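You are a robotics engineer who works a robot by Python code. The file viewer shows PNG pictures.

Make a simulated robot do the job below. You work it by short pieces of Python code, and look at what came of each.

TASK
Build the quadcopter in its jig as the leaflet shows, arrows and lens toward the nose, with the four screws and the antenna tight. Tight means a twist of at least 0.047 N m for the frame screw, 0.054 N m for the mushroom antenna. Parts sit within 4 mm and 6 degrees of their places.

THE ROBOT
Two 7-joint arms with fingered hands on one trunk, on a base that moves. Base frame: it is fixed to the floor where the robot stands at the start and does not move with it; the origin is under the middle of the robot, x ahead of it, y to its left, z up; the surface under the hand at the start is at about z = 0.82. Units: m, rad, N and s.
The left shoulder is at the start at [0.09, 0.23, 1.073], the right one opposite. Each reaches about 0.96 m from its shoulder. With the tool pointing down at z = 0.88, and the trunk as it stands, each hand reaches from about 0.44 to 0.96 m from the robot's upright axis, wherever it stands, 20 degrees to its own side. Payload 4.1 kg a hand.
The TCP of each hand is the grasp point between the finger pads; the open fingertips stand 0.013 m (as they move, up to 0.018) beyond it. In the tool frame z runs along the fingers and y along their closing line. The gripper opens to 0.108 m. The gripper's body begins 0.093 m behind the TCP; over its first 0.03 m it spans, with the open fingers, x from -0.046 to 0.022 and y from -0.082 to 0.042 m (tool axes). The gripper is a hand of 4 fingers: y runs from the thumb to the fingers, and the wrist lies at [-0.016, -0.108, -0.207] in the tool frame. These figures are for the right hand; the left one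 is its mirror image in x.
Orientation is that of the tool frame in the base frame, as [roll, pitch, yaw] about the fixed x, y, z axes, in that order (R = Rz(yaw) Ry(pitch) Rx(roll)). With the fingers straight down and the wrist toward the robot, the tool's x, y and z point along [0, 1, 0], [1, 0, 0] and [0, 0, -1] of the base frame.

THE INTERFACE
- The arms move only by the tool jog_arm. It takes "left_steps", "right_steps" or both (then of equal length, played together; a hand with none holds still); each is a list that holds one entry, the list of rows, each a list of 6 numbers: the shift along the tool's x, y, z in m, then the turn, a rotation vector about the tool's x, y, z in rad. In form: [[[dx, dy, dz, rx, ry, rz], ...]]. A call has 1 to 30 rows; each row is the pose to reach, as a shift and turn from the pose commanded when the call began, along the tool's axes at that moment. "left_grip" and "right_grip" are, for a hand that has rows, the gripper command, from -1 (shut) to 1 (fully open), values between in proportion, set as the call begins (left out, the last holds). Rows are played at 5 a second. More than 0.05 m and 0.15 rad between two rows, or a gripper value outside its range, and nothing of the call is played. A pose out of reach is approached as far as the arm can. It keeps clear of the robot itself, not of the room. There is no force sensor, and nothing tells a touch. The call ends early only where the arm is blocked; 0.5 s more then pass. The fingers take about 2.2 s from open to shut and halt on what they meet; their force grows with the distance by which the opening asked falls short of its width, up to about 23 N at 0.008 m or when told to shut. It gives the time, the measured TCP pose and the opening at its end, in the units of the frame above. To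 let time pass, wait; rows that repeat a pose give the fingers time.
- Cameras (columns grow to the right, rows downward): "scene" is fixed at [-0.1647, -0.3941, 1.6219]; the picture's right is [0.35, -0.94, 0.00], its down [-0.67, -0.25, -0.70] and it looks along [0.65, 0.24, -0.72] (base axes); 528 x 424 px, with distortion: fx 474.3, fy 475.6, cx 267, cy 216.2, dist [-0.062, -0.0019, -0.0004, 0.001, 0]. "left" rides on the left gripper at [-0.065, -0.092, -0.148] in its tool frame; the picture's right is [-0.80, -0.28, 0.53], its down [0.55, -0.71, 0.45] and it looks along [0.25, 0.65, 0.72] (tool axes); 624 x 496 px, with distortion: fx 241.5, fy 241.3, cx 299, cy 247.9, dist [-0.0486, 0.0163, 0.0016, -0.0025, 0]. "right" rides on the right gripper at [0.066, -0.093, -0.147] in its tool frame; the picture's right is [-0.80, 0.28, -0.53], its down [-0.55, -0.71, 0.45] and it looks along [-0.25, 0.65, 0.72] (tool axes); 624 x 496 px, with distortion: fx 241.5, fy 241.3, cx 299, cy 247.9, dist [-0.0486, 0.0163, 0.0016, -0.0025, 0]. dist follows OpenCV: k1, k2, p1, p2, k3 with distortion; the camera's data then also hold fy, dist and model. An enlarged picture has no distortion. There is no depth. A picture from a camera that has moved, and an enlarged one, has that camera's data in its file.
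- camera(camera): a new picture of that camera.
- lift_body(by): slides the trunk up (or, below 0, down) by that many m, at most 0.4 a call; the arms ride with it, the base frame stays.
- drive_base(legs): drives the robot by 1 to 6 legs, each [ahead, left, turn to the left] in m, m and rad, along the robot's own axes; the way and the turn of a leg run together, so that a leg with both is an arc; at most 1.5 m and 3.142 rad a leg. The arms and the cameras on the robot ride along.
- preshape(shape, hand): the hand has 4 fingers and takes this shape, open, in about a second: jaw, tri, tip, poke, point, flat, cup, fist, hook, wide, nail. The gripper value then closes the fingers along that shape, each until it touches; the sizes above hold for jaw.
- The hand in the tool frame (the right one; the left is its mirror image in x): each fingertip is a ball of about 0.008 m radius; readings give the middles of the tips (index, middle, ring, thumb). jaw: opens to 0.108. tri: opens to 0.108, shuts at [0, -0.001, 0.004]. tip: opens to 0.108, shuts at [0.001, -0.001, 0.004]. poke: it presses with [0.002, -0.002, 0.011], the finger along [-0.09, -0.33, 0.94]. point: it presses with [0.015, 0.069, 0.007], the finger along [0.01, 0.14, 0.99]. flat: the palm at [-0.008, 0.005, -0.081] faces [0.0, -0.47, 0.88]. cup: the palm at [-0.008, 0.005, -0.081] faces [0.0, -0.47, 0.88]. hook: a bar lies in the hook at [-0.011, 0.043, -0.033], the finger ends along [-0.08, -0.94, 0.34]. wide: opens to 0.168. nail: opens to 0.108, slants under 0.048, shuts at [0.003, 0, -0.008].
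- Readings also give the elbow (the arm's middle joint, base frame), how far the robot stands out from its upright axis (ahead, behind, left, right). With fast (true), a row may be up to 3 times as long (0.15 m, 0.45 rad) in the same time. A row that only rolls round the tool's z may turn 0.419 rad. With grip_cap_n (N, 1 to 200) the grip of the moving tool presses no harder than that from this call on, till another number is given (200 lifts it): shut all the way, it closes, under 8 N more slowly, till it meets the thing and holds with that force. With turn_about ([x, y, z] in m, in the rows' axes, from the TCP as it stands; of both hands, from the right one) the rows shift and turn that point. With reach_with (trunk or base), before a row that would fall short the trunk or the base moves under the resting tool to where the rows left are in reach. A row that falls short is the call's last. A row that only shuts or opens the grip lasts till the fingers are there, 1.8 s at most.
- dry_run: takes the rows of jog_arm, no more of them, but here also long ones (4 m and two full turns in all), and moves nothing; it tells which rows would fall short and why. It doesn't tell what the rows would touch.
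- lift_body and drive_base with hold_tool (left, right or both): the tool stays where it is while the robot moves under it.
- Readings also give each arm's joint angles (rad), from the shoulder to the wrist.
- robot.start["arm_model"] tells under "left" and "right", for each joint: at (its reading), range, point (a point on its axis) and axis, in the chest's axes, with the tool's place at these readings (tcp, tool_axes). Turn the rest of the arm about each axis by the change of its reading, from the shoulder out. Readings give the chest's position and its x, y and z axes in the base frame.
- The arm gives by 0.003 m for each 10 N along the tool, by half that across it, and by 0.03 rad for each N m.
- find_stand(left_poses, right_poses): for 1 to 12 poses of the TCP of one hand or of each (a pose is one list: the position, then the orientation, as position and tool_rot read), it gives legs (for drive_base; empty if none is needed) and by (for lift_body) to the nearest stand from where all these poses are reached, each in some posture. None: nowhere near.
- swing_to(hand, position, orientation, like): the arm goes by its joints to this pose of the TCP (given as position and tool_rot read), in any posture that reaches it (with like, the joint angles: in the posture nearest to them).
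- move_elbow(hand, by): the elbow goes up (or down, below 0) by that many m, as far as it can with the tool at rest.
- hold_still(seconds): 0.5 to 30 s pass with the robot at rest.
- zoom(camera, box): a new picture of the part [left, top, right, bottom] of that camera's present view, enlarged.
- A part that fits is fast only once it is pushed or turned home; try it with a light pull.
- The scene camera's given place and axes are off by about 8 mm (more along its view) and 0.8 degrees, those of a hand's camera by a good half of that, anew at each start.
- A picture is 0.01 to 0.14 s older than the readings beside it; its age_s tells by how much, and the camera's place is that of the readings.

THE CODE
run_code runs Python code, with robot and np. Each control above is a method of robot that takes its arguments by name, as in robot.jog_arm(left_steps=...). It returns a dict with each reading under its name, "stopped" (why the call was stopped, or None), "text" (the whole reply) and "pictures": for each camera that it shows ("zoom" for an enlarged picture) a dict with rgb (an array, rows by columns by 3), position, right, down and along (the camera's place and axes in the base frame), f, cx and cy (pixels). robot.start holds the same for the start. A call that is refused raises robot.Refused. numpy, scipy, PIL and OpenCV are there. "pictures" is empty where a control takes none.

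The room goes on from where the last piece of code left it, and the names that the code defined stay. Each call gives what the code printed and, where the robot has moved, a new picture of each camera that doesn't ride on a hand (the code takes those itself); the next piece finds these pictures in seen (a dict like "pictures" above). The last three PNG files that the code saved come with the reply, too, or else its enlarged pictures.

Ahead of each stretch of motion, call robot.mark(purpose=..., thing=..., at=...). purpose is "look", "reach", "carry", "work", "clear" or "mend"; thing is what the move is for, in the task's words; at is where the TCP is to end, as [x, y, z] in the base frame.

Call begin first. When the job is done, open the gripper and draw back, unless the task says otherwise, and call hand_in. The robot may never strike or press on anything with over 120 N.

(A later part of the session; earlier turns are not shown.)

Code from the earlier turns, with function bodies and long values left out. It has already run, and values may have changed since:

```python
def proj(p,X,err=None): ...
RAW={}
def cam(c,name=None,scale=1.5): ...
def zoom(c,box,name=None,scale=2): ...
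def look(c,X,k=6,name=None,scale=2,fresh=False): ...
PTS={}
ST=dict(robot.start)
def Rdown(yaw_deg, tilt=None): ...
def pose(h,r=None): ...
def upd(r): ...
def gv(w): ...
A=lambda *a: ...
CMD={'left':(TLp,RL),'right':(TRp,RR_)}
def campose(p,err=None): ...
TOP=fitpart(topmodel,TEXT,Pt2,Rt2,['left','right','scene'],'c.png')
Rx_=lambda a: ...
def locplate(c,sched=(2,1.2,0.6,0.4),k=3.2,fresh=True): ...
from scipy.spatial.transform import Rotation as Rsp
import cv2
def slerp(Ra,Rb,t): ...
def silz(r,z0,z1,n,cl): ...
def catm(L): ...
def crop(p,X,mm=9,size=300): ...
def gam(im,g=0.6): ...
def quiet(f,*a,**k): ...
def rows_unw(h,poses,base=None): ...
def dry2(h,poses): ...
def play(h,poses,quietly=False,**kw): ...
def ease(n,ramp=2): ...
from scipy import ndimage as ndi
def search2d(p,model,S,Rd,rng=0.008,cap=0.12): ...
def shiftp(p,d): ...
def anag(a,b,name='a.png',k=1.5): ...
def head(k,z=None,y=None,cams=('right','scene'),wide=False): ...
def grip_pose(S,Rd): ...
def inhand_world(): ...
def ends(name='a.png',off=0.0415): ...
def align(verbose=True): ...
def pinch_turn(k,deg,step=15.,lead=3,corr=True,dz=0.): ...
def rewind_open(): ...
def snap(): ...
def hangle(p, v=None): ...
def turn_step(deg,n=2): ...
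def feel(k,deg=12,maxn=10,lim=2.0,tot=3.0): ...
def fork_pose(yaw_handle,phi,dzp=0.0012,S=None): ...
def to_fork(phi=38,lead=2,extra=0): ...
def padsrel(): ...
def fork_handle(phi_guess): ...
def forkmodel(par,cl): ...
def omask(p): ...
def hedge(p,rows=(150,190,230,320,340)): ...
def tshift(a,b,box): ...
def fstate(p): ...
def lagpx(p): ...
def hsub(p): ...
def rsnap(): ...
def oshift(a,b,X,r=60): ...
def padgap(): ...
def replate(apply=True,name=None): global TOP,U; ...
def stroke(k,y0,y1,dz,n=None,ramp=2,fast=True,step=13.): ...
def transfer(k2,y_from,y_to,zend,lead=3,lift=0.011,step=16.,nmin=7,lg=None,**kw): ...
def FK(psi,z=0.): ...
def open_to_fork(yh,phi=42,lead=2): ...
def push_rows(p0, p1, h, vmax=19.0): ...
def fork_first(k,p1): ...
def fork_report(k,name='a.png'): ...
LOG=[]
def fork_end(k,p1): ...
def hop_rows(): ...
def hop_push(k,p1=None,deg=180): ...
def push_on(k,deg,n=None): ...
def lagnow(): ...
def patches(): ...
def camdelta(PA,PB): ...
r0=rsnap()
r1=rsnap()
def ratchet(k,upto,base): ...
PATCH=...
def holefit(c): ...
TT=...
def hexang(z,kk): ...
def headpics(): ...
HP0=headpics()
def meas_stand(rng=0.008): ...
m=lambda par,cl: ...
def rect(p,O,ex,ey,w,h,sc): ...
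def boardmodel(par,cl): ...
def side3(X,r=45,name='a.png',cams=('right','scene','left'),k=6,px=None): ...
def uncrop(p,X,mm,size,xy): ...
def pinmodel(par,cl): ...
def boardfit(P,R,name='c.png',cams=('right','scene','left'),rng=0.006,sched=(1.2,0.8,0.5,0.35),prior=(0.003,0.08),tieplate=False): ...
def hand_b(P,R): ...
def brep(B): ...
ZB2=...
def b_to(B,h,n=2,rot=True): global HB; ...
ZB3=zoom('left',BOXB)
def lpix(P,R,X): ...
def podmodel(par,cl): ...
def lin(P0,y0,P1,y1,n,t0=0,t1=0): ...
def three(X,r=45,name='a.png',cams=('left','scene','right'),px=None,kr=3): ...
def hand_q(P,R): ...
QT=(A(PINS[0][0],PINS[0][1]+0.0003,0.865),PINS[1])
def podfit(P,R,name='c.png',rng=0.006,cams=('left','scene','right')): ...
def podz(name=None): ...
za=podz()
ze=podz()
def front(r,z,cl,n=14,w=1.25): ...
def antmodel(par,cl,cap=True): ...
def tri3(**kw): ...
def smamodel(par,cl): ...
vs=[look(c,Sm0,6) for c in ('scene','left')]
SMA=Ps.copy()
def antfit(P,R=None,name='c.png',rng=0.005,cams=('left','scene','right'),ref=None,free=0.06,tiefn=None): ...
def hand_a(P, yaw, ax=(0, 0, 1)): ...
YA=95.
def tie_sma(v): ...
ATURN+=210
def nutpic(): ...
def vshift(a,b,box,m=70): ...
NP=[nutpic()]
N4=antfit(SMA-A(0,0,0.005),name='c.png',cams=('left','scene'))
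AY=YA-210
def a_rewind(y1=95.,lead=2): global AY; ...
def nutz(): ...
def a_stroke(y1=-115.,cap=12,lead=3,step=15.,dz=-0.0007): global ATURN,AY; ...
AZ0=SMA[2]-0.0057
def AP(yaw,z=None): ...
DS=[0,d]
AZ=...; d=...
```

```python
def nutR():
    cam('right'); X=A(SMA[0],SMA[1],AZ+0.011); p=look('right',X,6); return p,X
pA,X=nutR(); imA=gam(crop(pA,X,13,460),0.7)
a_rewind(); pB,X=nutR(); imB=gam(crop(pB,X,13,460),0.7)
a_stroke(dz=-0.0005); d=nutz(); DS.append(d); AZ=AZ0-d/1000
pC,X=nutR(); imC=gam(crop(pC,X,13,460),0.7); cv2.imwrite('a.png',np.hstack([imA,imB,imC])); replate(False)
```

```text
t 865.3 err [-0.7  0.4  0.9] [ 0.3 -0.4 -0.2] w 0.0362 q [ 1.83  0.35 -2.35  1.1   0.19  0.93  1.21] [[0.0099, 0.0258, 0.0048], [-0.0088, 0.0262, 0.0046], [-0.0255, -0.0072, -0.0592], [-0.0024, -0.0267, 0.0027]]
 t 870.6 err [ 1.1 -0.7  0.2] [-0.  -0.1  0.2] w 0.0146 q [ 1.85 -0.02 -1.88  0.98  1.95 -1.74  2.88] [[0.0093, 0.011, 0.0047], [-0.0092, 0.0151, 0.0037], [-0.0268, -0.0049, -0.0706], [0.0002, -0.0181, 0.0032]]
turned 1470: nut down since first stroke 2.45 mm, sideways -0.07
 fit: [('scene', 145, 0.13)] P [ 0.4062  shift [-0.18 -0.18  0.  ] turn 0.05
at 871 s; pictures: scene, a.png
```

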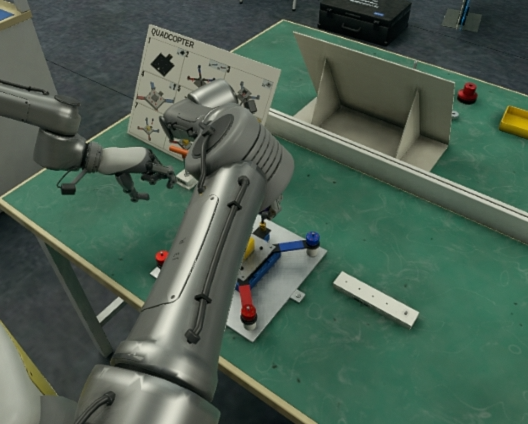

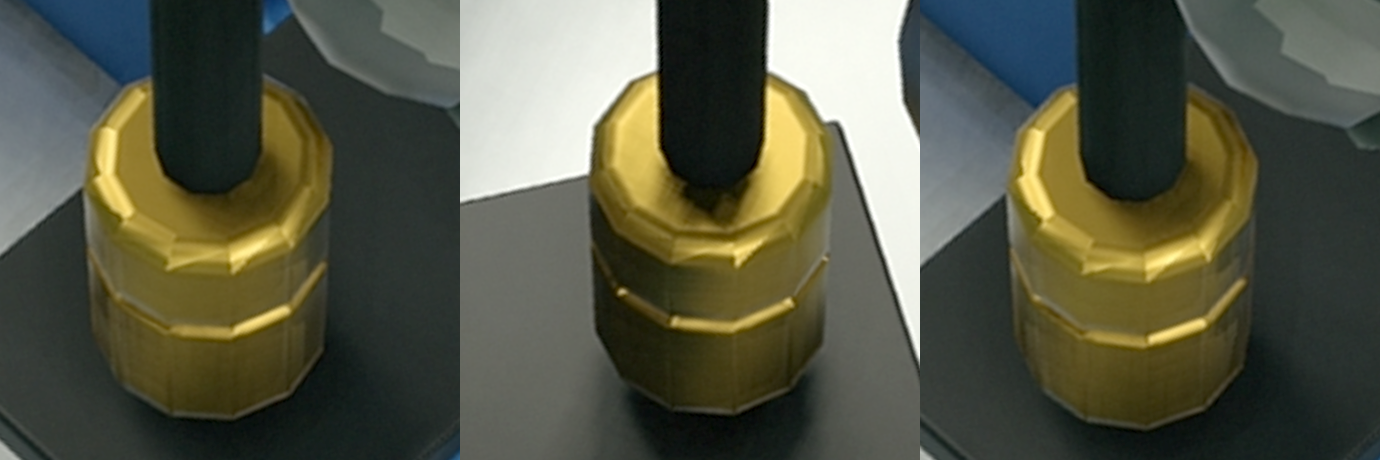

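```python
def facet(p,z=None,show=False):
    P=A(SMA[0],SMA[1],AZ if z is None else z); m=lambda par,cl:catm(silz(0.0067,0.001,0.0155,12,cl)+[front(0.0066,0.0001,cl,20)]+silz(0.00278,0.019,0.024,5,cl))
    d,s=search2d(p,m,P,np.eye(3),0.005); q=shiftp(p,d); c=campose(q)[0]; a0=np.degrees(np.arctan2(c[1]-P[1],c[0]-P[0]))
    th=np.arange(-60,60.01,0.5); zz=np.arange(0.001,0.0172,0.0002); T,Z=np.meshgrid(np.radians(a0+th),zz)
    X=P+np.dstack([0.00665*np.cos(T),0.00665*np.sin(T),Z]); uv=proj(q,X.reshape(-1,3)).reshape(*T.shape,2).astype(np.float32)
    L=cv2.remap(np.log(q['rgb'].astype(np.float32)+12),uv[...,0],uv[...,1],cv2.INTER_CUBIC); g=np.linalg.norm(np.gradient(ndi.gaussian_filter(L,(1.5,1.5,0)),axis=1),axis=2).mean(0)
    g=g-ndi.uniform_filter1d(g,60); w=np.cos(np.radians(th))**2*(np.abs(th)<52); h=np.sum(g*w*np.exp(1j*np.radians(12*th))); ph=np.degrees(np.angle(h))/12
    return round(ph,1),round((a0+ph)%30,1),round(abs(h)/np.sum(np.abs(g)*w),2),round(s,2)
print(facet(pA,AZ+0.0004),facet(pB,AZ+0.0004),facet(pC))
cam('left'); quiet(locplate,'left'); print(facet(look('left',SMA,6)),facet(look('scene',SMA,6))); cv2.imwrite('a.png',np.zeros((8,8,3),np.uint8))
```

```text
(np.float64(12.4), np.float64(12.0), np.float64(0.67), np.float64(0.96)) (np.float64(11.4), np.float64(11.0), np.float64(0.66), np.float64(0.94)) (np.float64(7.3), np.float64(6.0), np.float64(0.68), np.float64(0.94))
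(np.float64(13.0), np.float64(6.2), np.float64(0.55), np.float64(0.96)) (np.float64(-10.7), np.float64(10.5), np.float64(0.6), np.float64(0.97))
at 871 s; pictures: a.png
```

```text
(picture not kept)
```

```python
def phase():
    cam('right'); cam('left'); quiet(locplate,'left'); X=A(SMA[0],SMA[1],AZ+0.011)
    return facet(look('right',X,6)),facet(look('left',X,6))
PH=[]
def track(dh):
    a,b=phase(); ph=a[1] if a[2]>=b[2] else b[1]
    did=dh-((ph-(PH[-1][1]-dh)+8)%30-8) if PH else 0
    PH.append((AY,ph,did)); print('t %.1f hand %.0f total %.0f phase'%(ST['t'],AY,ATURN),a[1:3],b[1:3],'nut turned %.1f of %.0f'%(did,dh),'w',ST['right_width']); return did
def a_step(deg,n=2):
    global AY,ATURN
    play('right',[AP(AY-deg*t) for t in np.arange(1,n+1)/n],quietly=True,fast=True); AY-=deg; ATURN+=deg
a_rewind(); track(0)
a_stroke(y1=55,cap=18,lead=4,step=13.,dz=-0.0002); track(40); nutz()
for i in range(8):
    a_step(20); did=track(20)
    if did<6: break
nutz(); replate(False); three(SMA+A(0,0,0.03),50)
```

```text
t 874.9 err [ 0.7 -0.9  1.2] [-0.1 -0.2 -0. ] w 0.0379 q [ 1.83  0.35 -2.35  1.09  0.2   0.94  1.21] [[0.0097, 0.0263, 0.0044], [-0.0084, 0.0269, 0.005], [-0.0271, -0.0082, -0.0601], [-0.0022, -0.0273, 0.0028]]
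t 874.9 hand 95 total 1470 phase (np.float64(5.3), np.float64(0.64)) (np.float64(7.9), np.float64(0.4)) nut turned 0.0 of 0 w 0.0379
 t 878.6 err [-1.4  0.9 -0.2] [ 0.2 -0.  -0.5] w 0.0157 q [ 1.88  0.49 -2.28  1.48  0.16  0.28  1.74] [[0.0098, 0.0117, 0.0021], [-0.0083, 0.0159, 0.0041], [-0.0277, -0.004, -0.0711], [-0.0006, -0.0158, 0.0027]]
t 878.6 hand 55 total 1510 phase (np.float64(6.5), np.float64(0.62)) (np.float64(5.2), np.float64(0.47)) nut turned 28.8 of 40 w 0.0157
turned 1510: nut down since first stroke 2.50 mm, sideways 0.00
t 879.5 hand 35 total 1530 phase (np.float64(3.7), np.float64(0.53)) (np.float64(6.6), np.float64(0.47)) nut turned 2.8 of 20 w 0.0167
turned 1530: nut down since first stroke 2.46 mm, sideways -0.07
 fit: [('scene', 215, 0.14)] P [ 0.4036  shift [-0.03 -0.79  0.  ] turn -0.15
at 879 s; pictures: scene, a.png
```

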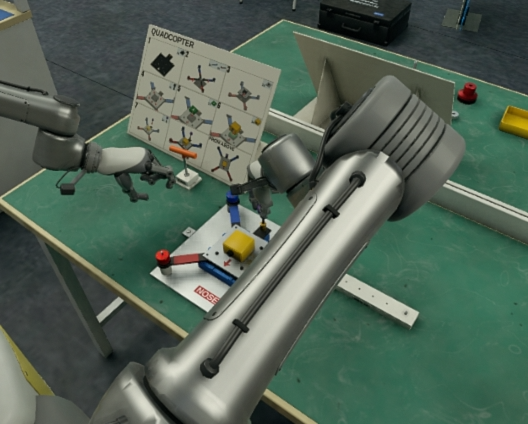

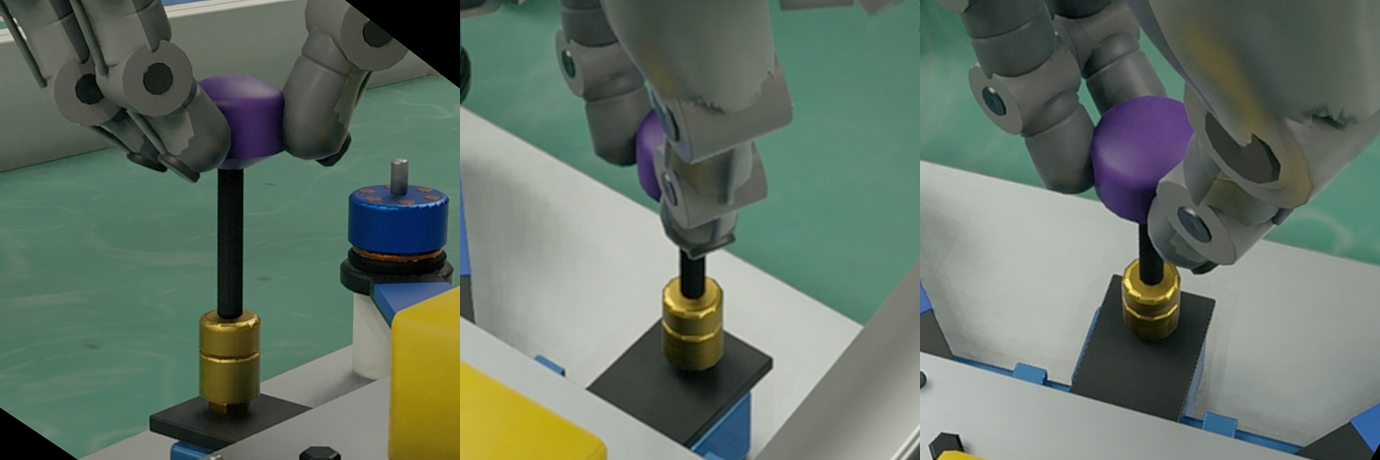

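```python
BOXR=[224,225,399,375]; ZR0=zoom('right',BOXR)
play('right',[AP(AY)]*2+[AP(AY-a) for a in (20,44,66)],fast=True,grip_cap_n=200,right_grip=-1); AY-=66; ATURN+=66
track(0); nutz(); ZR1=zoom('right',BOXR); anag(ZR0,ZR1,'b.png',1.2); replate(False); three(SMA+A(0,0,0.03),50); cam('right','c.png',1.2);
```

```text
t 881.0 err [3.2 6.3 1.5] [-0.3  0.3 -0.6] w 0.0114 q [ 2.06  0.28 -2.2   1.79  1.16 -0.89  2.34] [[0.0095, 0.0041, 0.0015], [-0.004, 0.0187, 0.0058], [-0.0277, -0.004, -0.0711], [0.0006, -0.0134, 0.0023]]
t 881.0 hand -31 total 1596 phase (np.float64(4.6), np.float64(0.61)) (np.float64(5.9), np.float64(0.46)) nut turned -0.9 of 0 w 0.0114
turned 1596: nut down since first stroke 2.33 mm, sideways 0.00
 fit: [('scene', 101, 0.35)] P [ 0.4015  shift [-0.58 -0.13 -0.  ] turn 0.14
at 881 s; pictures: scene, b.png, a.png, c.png
```

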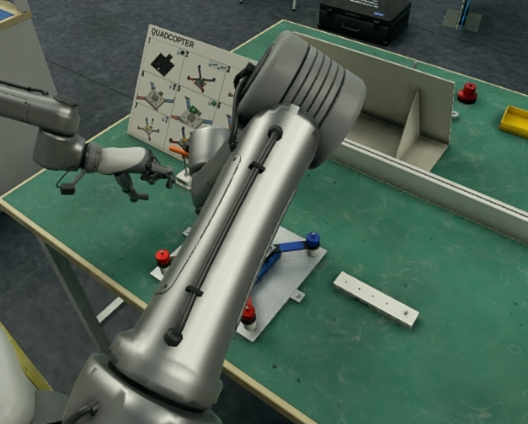

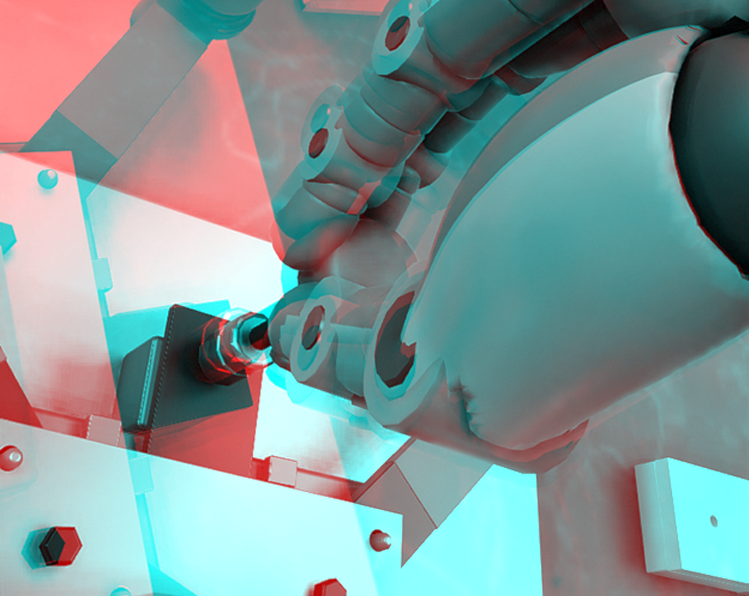

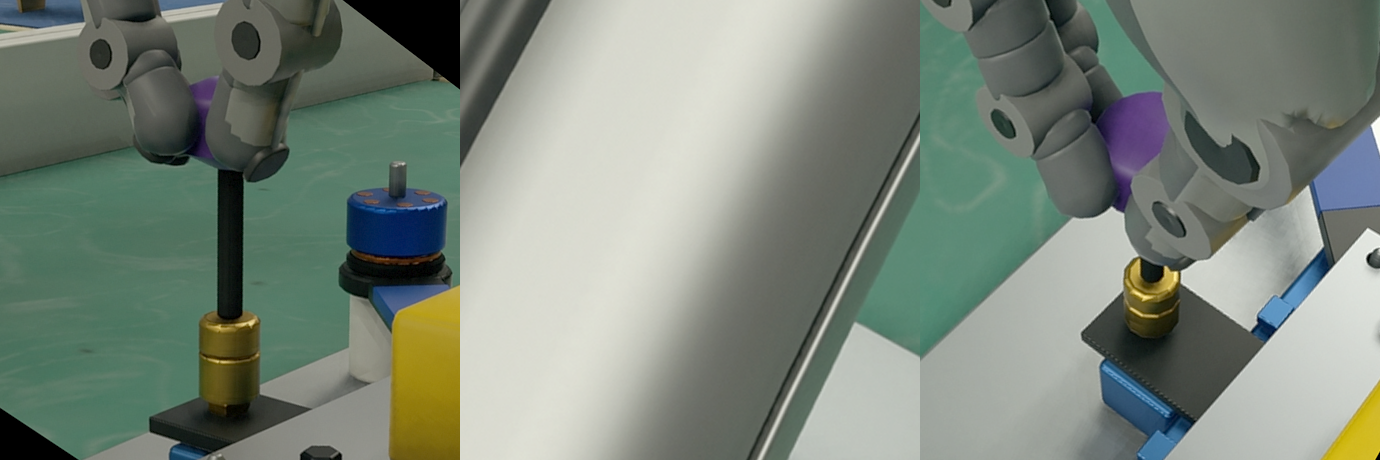

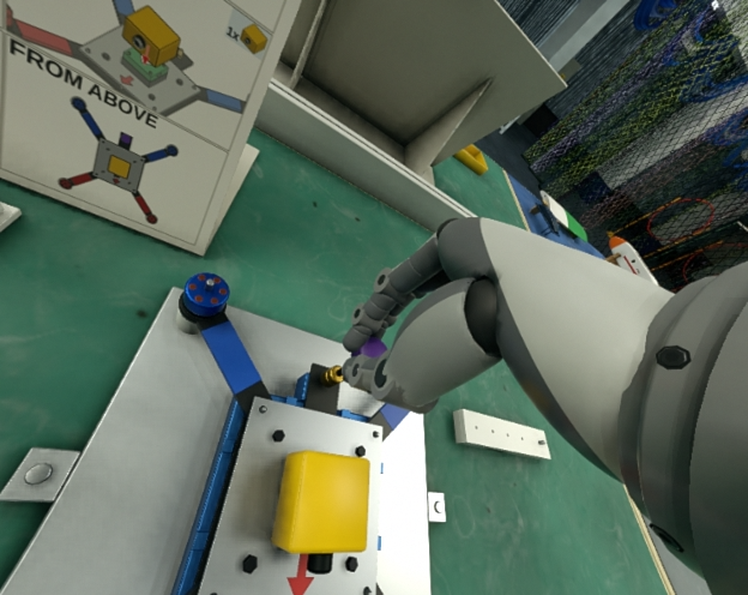

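```python
def patchesR(): return [zoom('right',[x-39,y-31,x+39,y+31]) for (x,y),d in PATCH]
PATCH=[((540,60),4.0),((575,170),3.0),((445,175),1.3),((395,125),0.8),((100,130),0.36),((130,35),0.32),((42,395),None),((420,362),None),((363,425),None),((290,40),0.6)]
PA=patchesR()
robot.mark(purpose='clear',thing='mushroom antenna, tight on its connector',at=(CMD['right'][0]+A(0,0,0.05)).tolist())
play('right',[CMD['right']]*4,right_grip=gv(0.046),grip_cap_n=200); PB=patchesR()
try: x=camdelta(PA,PB)
except Exception as e: print(e)
track(0); nutz(); three(SMA+A(0,0,0.03),50)
```

```text
t 883.1 err [ 0.7 -0.2 -1.3] [ 0.  -0.2 -0.1] w 0.0463 q [ 2.06  0.27 -2.2   1.79  1.18 -0.89  2.33] [[0.0091, 0.031, 0.0041], [-0.0087, 0.0309, 0.0036], [-0.0264, -0.0074, -0.06], [-0.0038, -0.031, 0.0038]]
(540, 60) [-1.3  -9.88] 0.277 4.0 1837
(575, 170) [-31.01  16.6 ] 0.416 3.0 1833
(445, 175) [-19.56 -23.8 ] 0.983 1.3 1802
(395, 125) [-17.94 -30.  ] 0.942 0.8 1805
fail (100, 130)
(130, 35) [-48.69 -47.36] 0.58 0.32 1822
(42, 395) [-89.86  -4.33] 0.669 0.25 1864
(420, 362) [-33.21 -30.61] 0.991 0.44 1825
(363, 425) [-38.6  -27.97] 0.999 0.34 1808
(290, 40) [-0.44 -9.99] 0.637 0.6 1786
shift mm [ 0.03 -3.09  0.61] turn deg [-0.426  0.482 -0.23 ] res px 11.51
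t 883.1 hand -31 total 1596 phase (np.float64(4.5), np.float64(0.67)) (np.float64(6.0), np.float64(0.42)) nut turned 0.1 of 0 w 0.0463
turned 1596: nut down since first stroke 2.46 mm, sideways -0.07
at 883 s; pictures: scene, a.png
```

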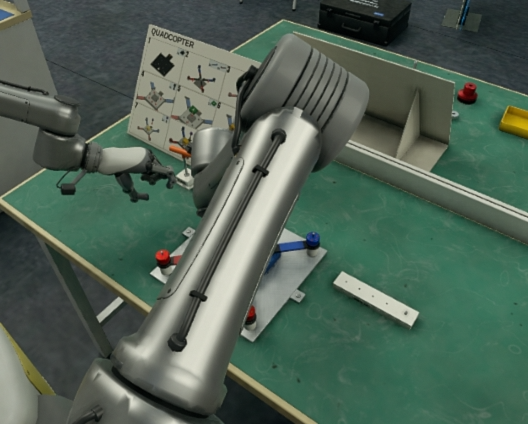

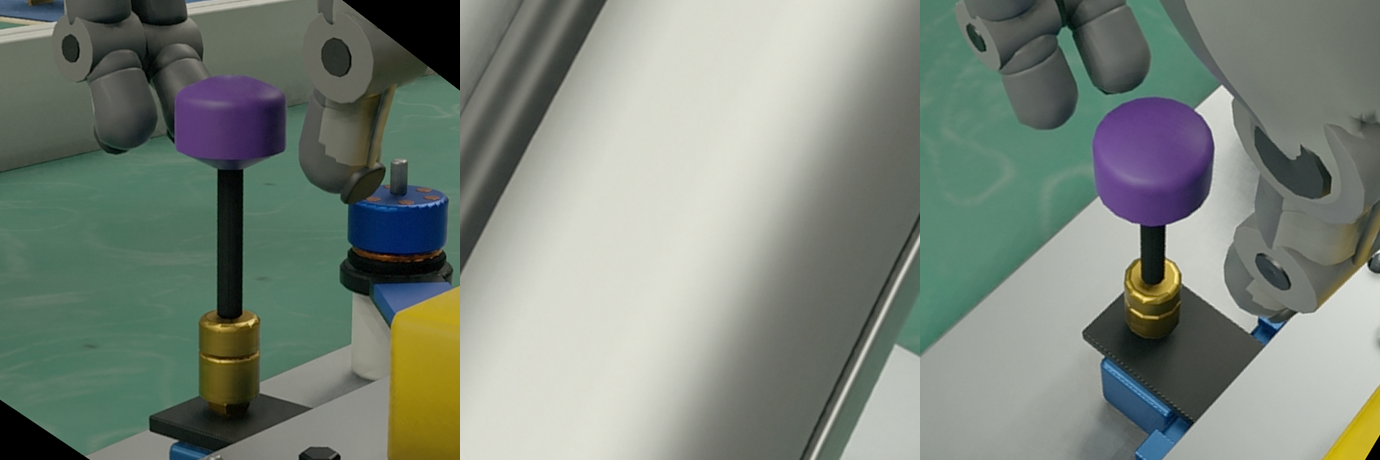

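```python
P,R=CMD['right'][0].copy(),CMD['right'][1].copy(); Pe=A(0.36,-0.42,1.01); Re=Rdown(0); Pt=P+A(0,0,0.05)
ps=[(P+A(0,0,z),R) for z in (0.005,0.016,0.032)]
for t in ease(13,3):
    Q=Pt+(Pe-Pt)*t; Q[2]=Pt[2]+(Pe[2]-Pt[2])*np.sin(min(1,t/0.5)*np.pi/2); ps.append((Q,slerp(R,Re,t)))
dr=dry2('right',ps); print(dr)
if 'every row' in dr:
    robot.mark(purpose='clear',thing='mushroom antenna, tight on its connector',at=Pe.tolist())
    play('right',ps,right_grip=gv(0.08))
    replate(name='b.png'); cam('left'); locplate('left'); print(TOP[0],np.degrees(np.arctan2(TOP[1][1,0],TOP[1][0,0])))
    cv2.imwrite('a.png',np.vstack([head(k_,z=0.0043,wide=True,cams=('left','scene')) for k_ in ('uTL','uTR','uNR','uNL')]))
    Q5=podfit(QT[0],QT[1],rng=0.003,cams=('left','scene'))
```

```text
every row is in reach
 t 886.8 err [-0.9 -1.  -0.3] [-0.3  0.1  0. ] w 0.0775 q [ 1.91  1.31 -2.15  2.19  0.91 -0.59  1.3 ] [[0.0086, 0.0466, 0.0037], [-0.0083, 0.0471, 0.004], [-0.0264, -0.0074, -0.06], [-0.0051, -0.0478, 0.0019]]
 fit: [('scene', 250, 0.08)] P [ 0.406   shift [-0.09 -0.28  0.  ] turn -0.54
left fit: [('left', 255, 0.11)] P [ 0.406 [ 0.6 -1.1  0.5 -0.8 -2.1  2.6]
[ 0.407  -0.1081  0.865 ] 163.37669969876217
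uTL head [-0.64 -0.6   4.2 ] corner 17.6 e 0.062
uTR head [-0.12  0.26  3.62] corner 42.8 e 0.046
uNR head [-0.5   0.09  4.16] corner 5.3 e 0.038
uNL head [-0.56 -0.17  4.23] corner 0.1 e 0.049
[np.float64(0.87), np.float64(0.94)] gap 0.0 fit: [('left', 110, 0.07), ('scene', 109, 0.2)] P [ 0.4065 -0.1082  0.8651] | pod-place mm [-0.44 -0.27  0.1 ] rot [-0.07 -0.6   1.64]
at 887 s; pictures: scene, b.png, a.png, c.png
```

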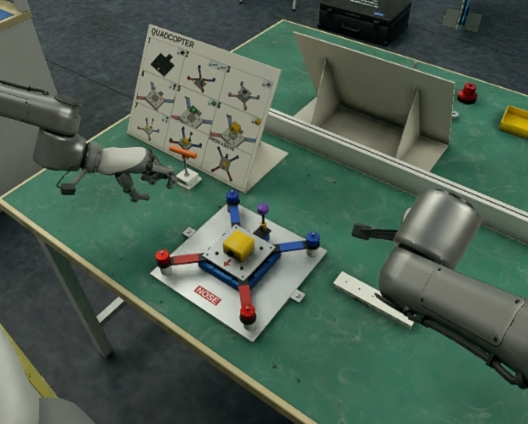

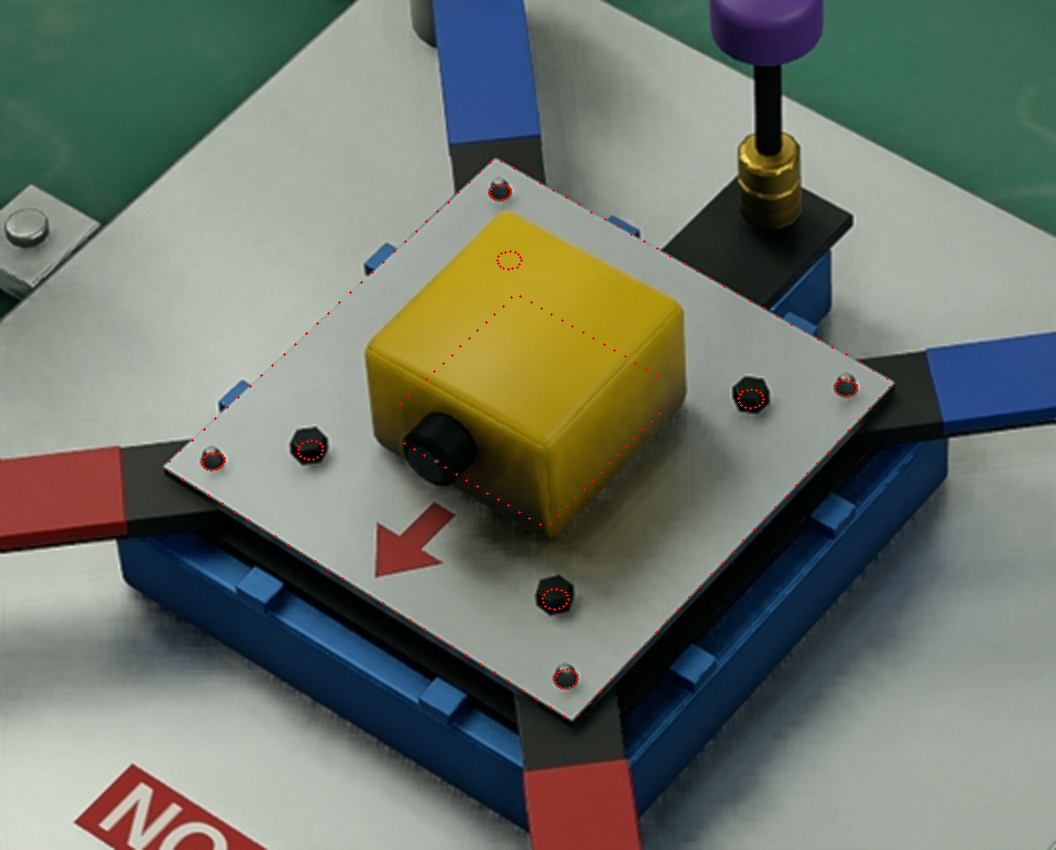

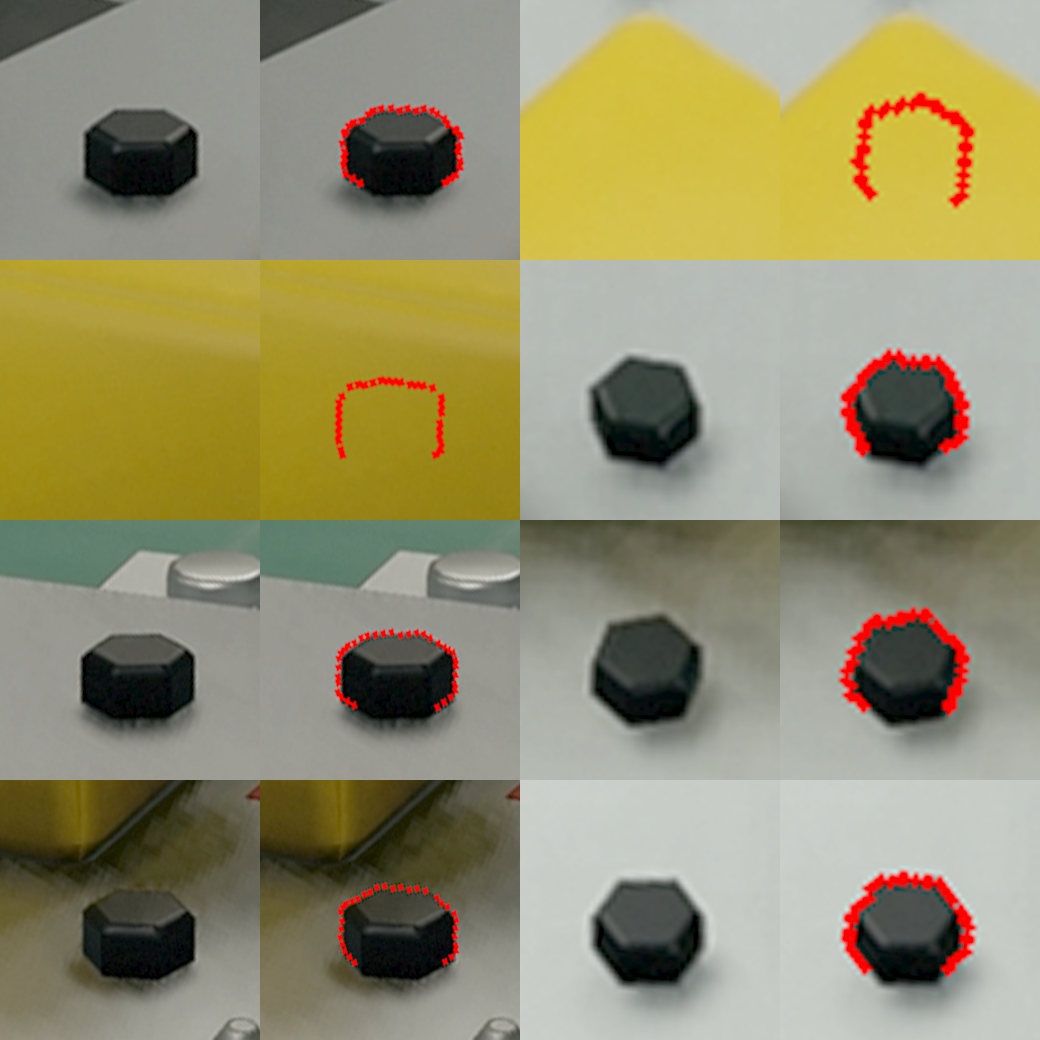

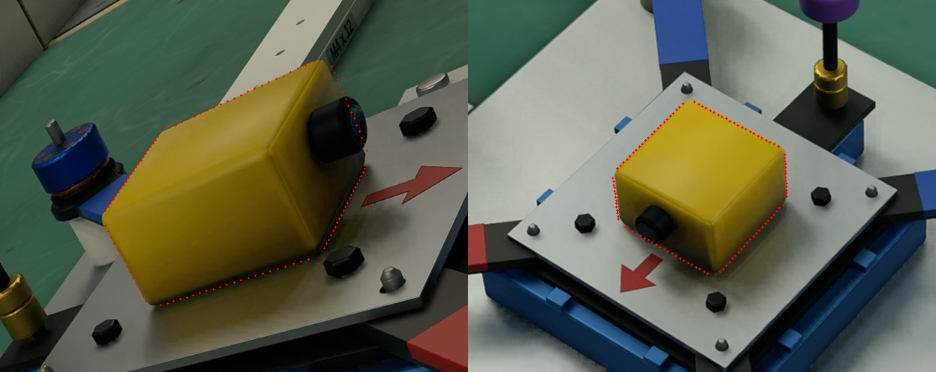

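```python
now=look('left',PTS['uTL'],6); rows=[('762',ZB2),('764',ZB3),('787',za),('791',ze),('797',vs[1]),('887',now)]
ims=[]
for t,p in rows:
    print(t,p['cam'],hexang(p,'uTL')); ims.append(gam(crop(p,PTS['uTL']+A(0,0,0.003),8,220),0.6))
HP1=headpics(); r2=[]
for k_ in ('uTR','uNR','uNL'):
    print(k_,hexang(HP0[k_],k_),hexang(HP1[k_],k_)); r2+=[gam(crop(H_[k_],PTS[k_]+A(0,0,0.003),8,220),0.6) for H_ in (HP0,HP1)]
cv2.imwrite('a.png',np.vstack([np.hstack(ims),np.hstack(r2)]))
cv2.imwrite('b.png',np.hstack([gam(crop(look(c,TOP[0]+A(0,0,0.01),k_),TOP[0]+A(0,0,0.01),170,680),0.8) for c,k_ in (('scene',2.2),('left',1.5))]))
cv2.imwrite('c.png',np.hstack([gam(crop(look(c,SMA,6),SMA-A(0,0,0.004),14,460),0.6) for c in ('left','scene')]))
```

```text
762 left (np.float64(24.3), np.float64(0.03))
764 left (np.float64(22.3), np.float64(0.032))
787 left (np.float64(21.6), np.float64(0.035))
791 left (np.float64(23.3), np.float64(0.035))
797 left (np.float64(20.1), np.float64(0.04))
887 left (np.float64(25.8), np.float64(0.042))
uTR (np.float64(43.2), np.float64(0.028)) (np.float64(35.6), np.float64(0.03))
uNR (np.float64(2.7), np.float64(0.036)) (np.float64(3.1), np.float64(0.031))
uNL (np.float64(59.9), np.float64(0.029)) (np.float64(1.2), np.float64(0.03))
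at 887 s; pictures: a.png, b.png, c.png
```

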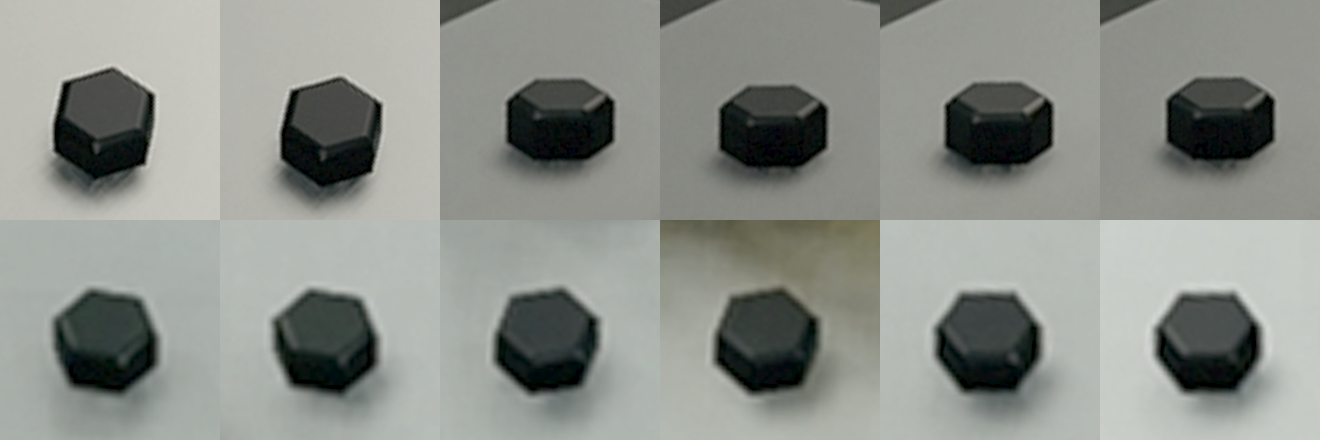

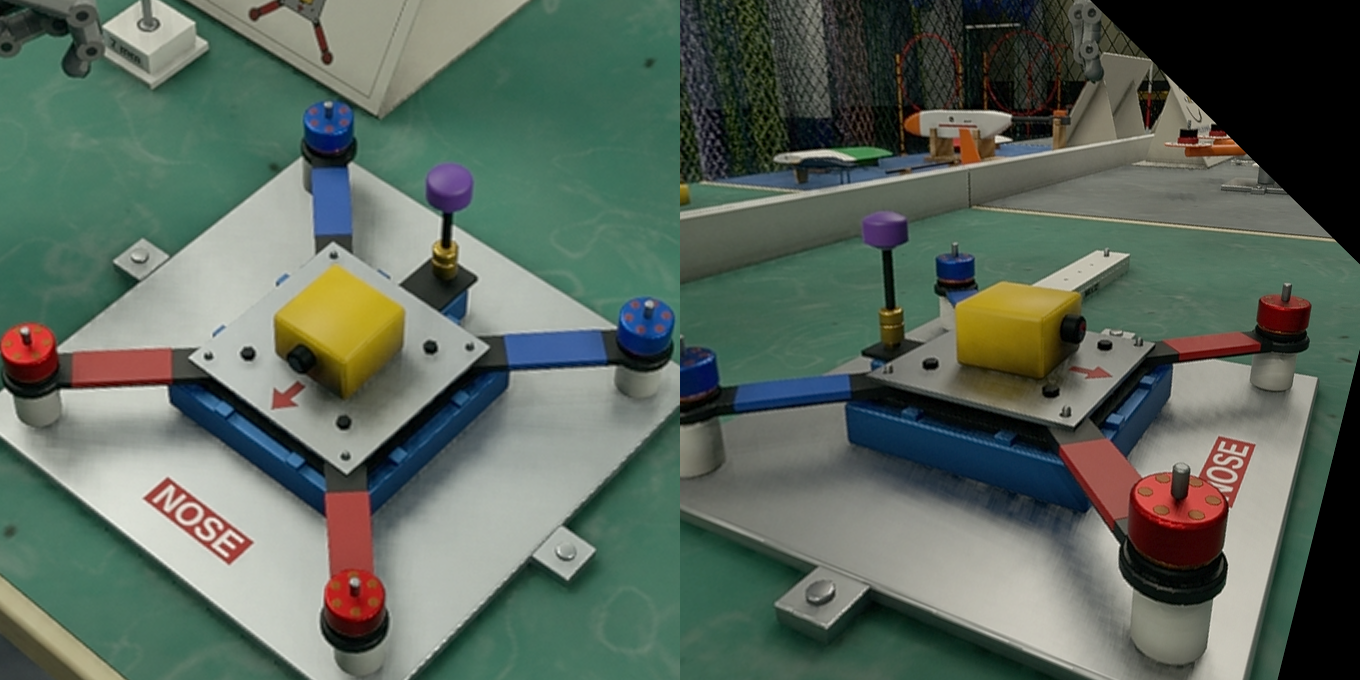

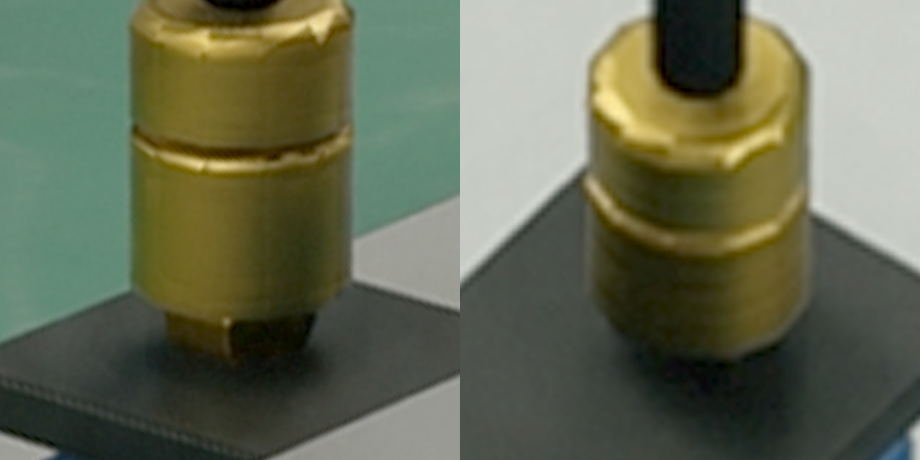

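```python
import os,glob
print(len(glob.glob('*.png')),sorted(glob.glob('*.png'))[:40])
ims=[]
for t,(k_,tn,hs,z) in list(zip(TT,LOG))[:18]:
    X=PTS['uTL']+A(0,0,0.003); uv=proj(z,X)
    print(t,uv.round(),end='; ')
for t,p in (('598',r0[1]),('599',r1[1])): print(t,hexang(p,'uTL'))
```

```text
12 ['a.png', 'b.png', 'c.png', 'l.png', 'leaf.png', 'p.png', 'r.png', 'zd.png', 'zf.png', 'zl.png', 'zr.png', 'zs.png']
552 [233. 431.]; 557 [234. 432.]; 562.5 [230. 431.]; 568 [233. 431.]; 573 [228. 431.]; 579 [231. 431.]; 583.6 [287. 212.]; 584.7 [243. 268.]; 585.7 [225. 337.]; 586.8 [227. 414.]; 587.8 [254. 488.]; 591.7 [459. 150.]; 592.8 [381. 153.]; 593.8 [314. 185.]; 595 [260. 244.]; 596 [232. 314.]; 597 [231. 417.]; 598 [271. 519.]; 598 (np.float64(54.7), np.float64(0.035))
599 (np.float64(49.4), np.float64(0.028))
at 887 s; pictures: none, as the robot has not moved
```

```python
P,R=CMD['left'][0].copy(),CMD['left'][1].copy(); Pe=A(0.40,0.22,1.01); Re=Rdown(-40)@Rx_(-20); ps=[]
for t in ease(9,2):
    Q=P+(Pe-P)*t; Q[2]=P[2]+(Pe[2]-P[2])*np.sin(t*np.pi/2); ps.append((Q,slerp(R,Re,t)))
dr=dry2('left',ps); print(dr)
if 'every row' in dr:
    robot.mark(purpose='clear',thing='finished quadcopter',at=Pe.tolist())
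    r=robot.jog_arm(left_steps=[rows_unw('left',ps)],right_steps=[[[0.0]*6]*len(ps)],left_grip=1,right_grip=1,grip_cap_n=200); upd(r); CMD['left']=ps[-1]; print(r['stopped'],r['left_width'],r['right_width'],pose('left')[0])
cam('scene'); cv2.imwrite('a.png',gam(cv2.resize(np.ascontiguousarray(zoom('scene',[120,110,440,367])['rgb'][:,:,::-1]),None,fx=2,fy=2,interpolation=cv2.INTER_CUBIC),0.85))
s0=robot.start['pictures']['scene']['rgb']; cv2.imwrite('b.png',np.hstack([s0[:,:,::-1],RAW['scene']['rgb'][:,:,::-1]]))
```

```text
left hand would fall short: row 5, 6, 7, 8 (row 5: joint 3 at its end (1 is at the shoulder); short by 0.012 m and 0.017 rad; another posture of the arm reaches the last pose; with reach_with the robot looks for a place from which the rows are in reach)
at 887 s; pictures: scene, a.png, b.png
```

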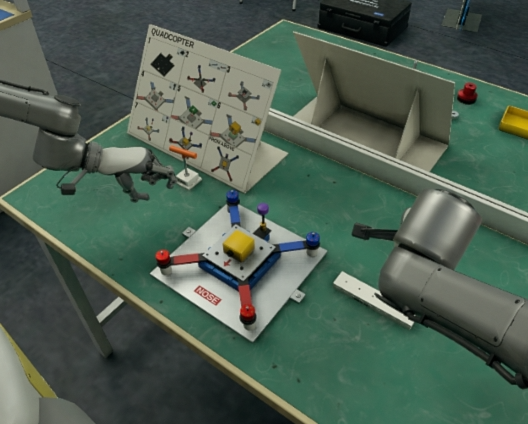

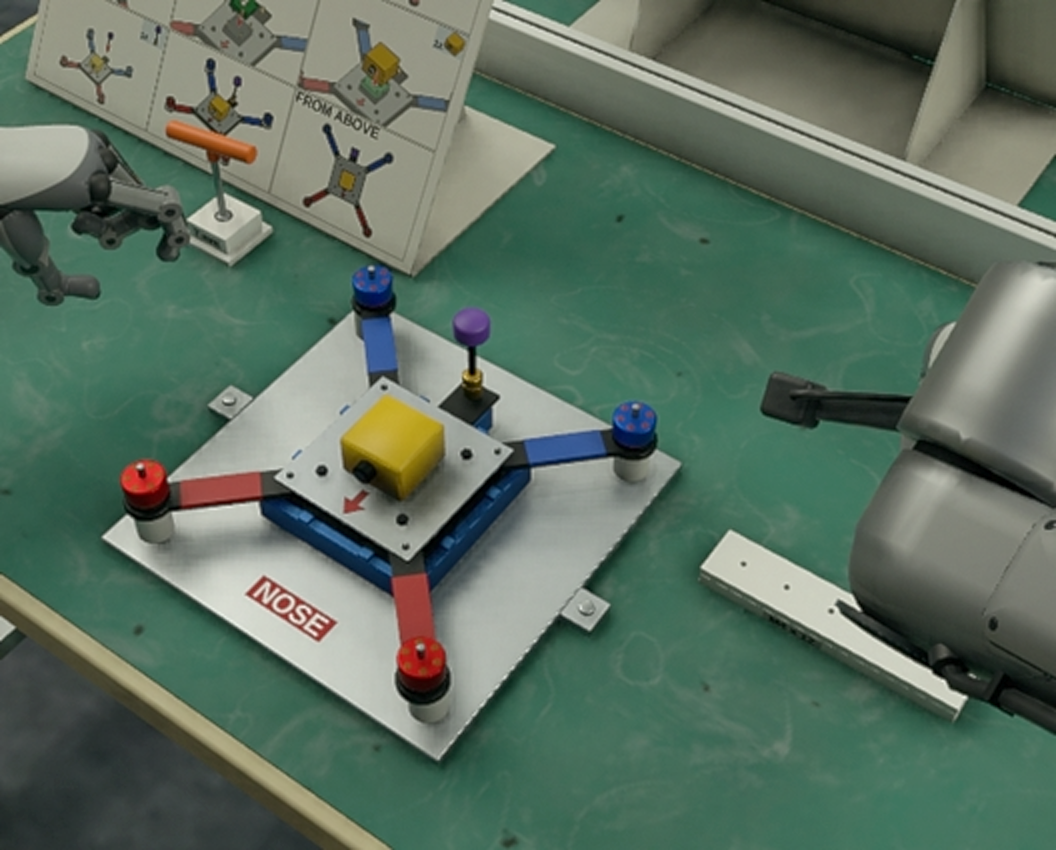

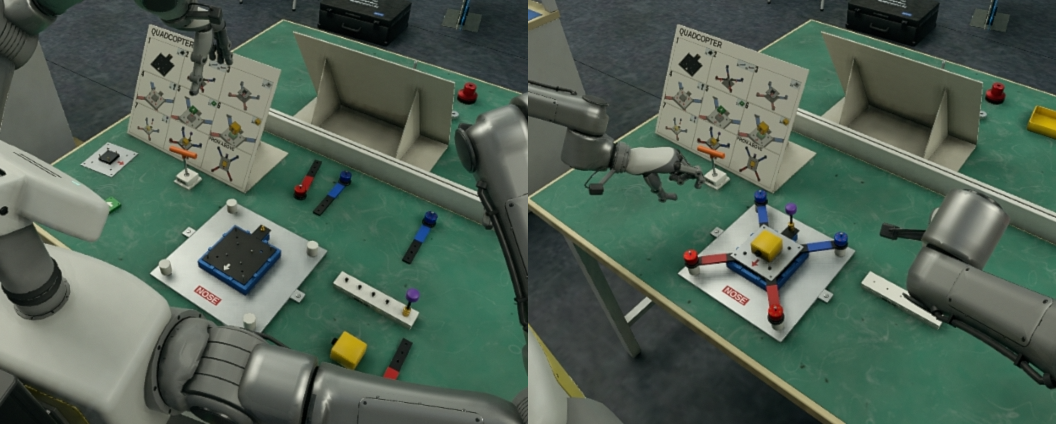

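```python
for Pe,yw_,tl in ((A(0.45,0.20,1.0),-50,-15),(A(0.46,0.17,1.0),-55,-20),(A(0.47,0.15,0.99),-60,-25),(A(0.47,0.2,0.97),-45,-15)):
    Re=Rdown(yw_)@Rx_(tl); ps=[]
    for t in ease(9,2):
        Q=P+(Pe-P)*t; Q[2]=P[2]+(Pe[2]-P[2])*np.sin(t*np.pi/2); ps.append((Q,slerp(R,Re,t)))
    dr=dry2('left',ps); print(Pe,dr[:90])
    if 'every row' in dr:
        robot.mark(purpose='clear',thing='finished quadcopter',at=Pe.tolist())
        r=robot.jog_arm(left_steps=[rows_unw('left',ps)],right_steps=[[[0.0]*6]*len(ps)],left_grip=1,right_grip=1,grip_cap_n=200); upd(r); CMD['left']=ps[-1]; print(r['stopped'],r['left_width'],r['right_width'],pose('left')[0]); break
cam('scene'); cv2.imwrite('a.png',gam(cv2.resize(np.ascontiguousarray(zoom('scene',[120,110,440,367])['rgb'][:,:,::-1]),None,fx=2,fy=2,interpolation=cv2.INTER_CUBIC),0.85))
```

```text
[0.45 0.2  1.  ] left hand would fall short: row 5, 6, 7, 8, 9 (row 5: joint 3 at its end (1 is at the shou
[0.46 0.17 1.  ] left hand would fall short: row 6, 7, 8, 9 (row 6: joint 3, 5 at its end (1 is at the shou
[0.47 0.15 0.99] every row is in reach
None 0.1038 0.106 [0.4708 0.149  0.9927]
at 890 s; pictures: scene, a.png
```

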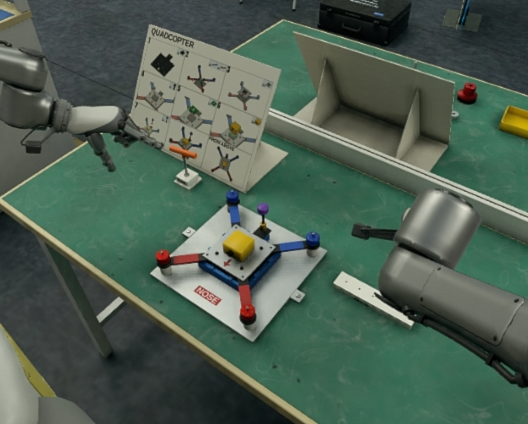

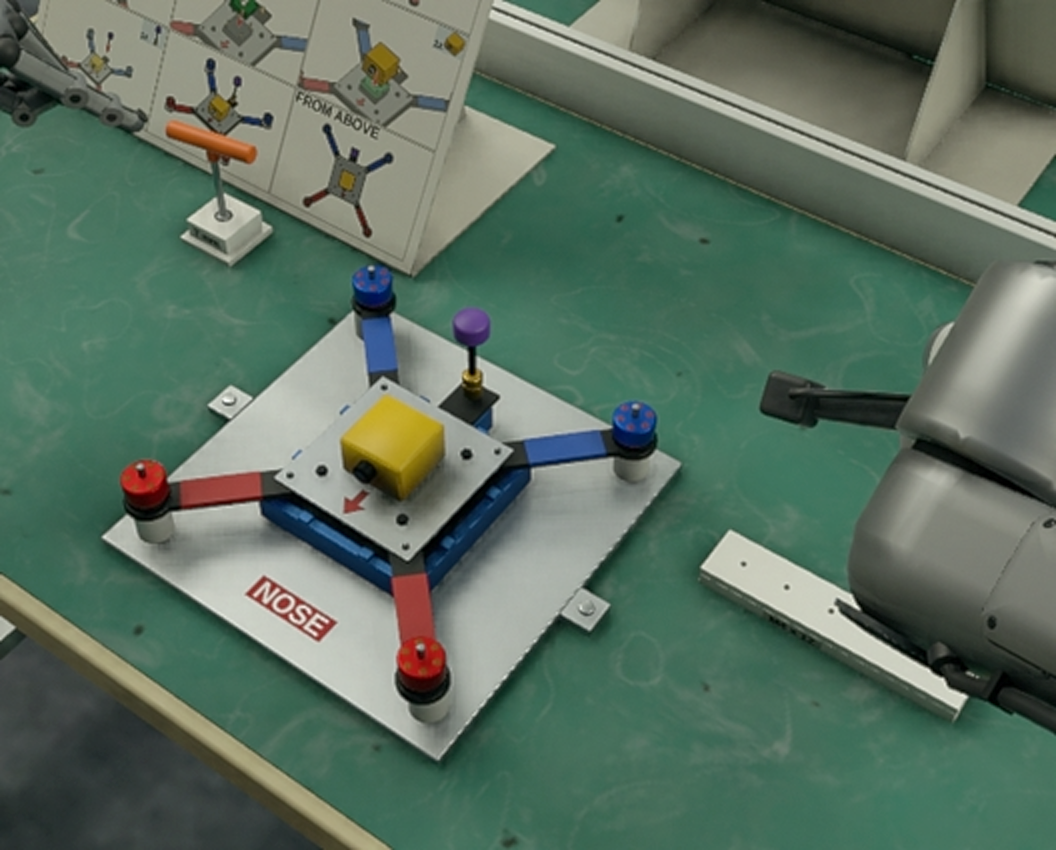

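Request:
hand_in()

```text
Handed in.
```

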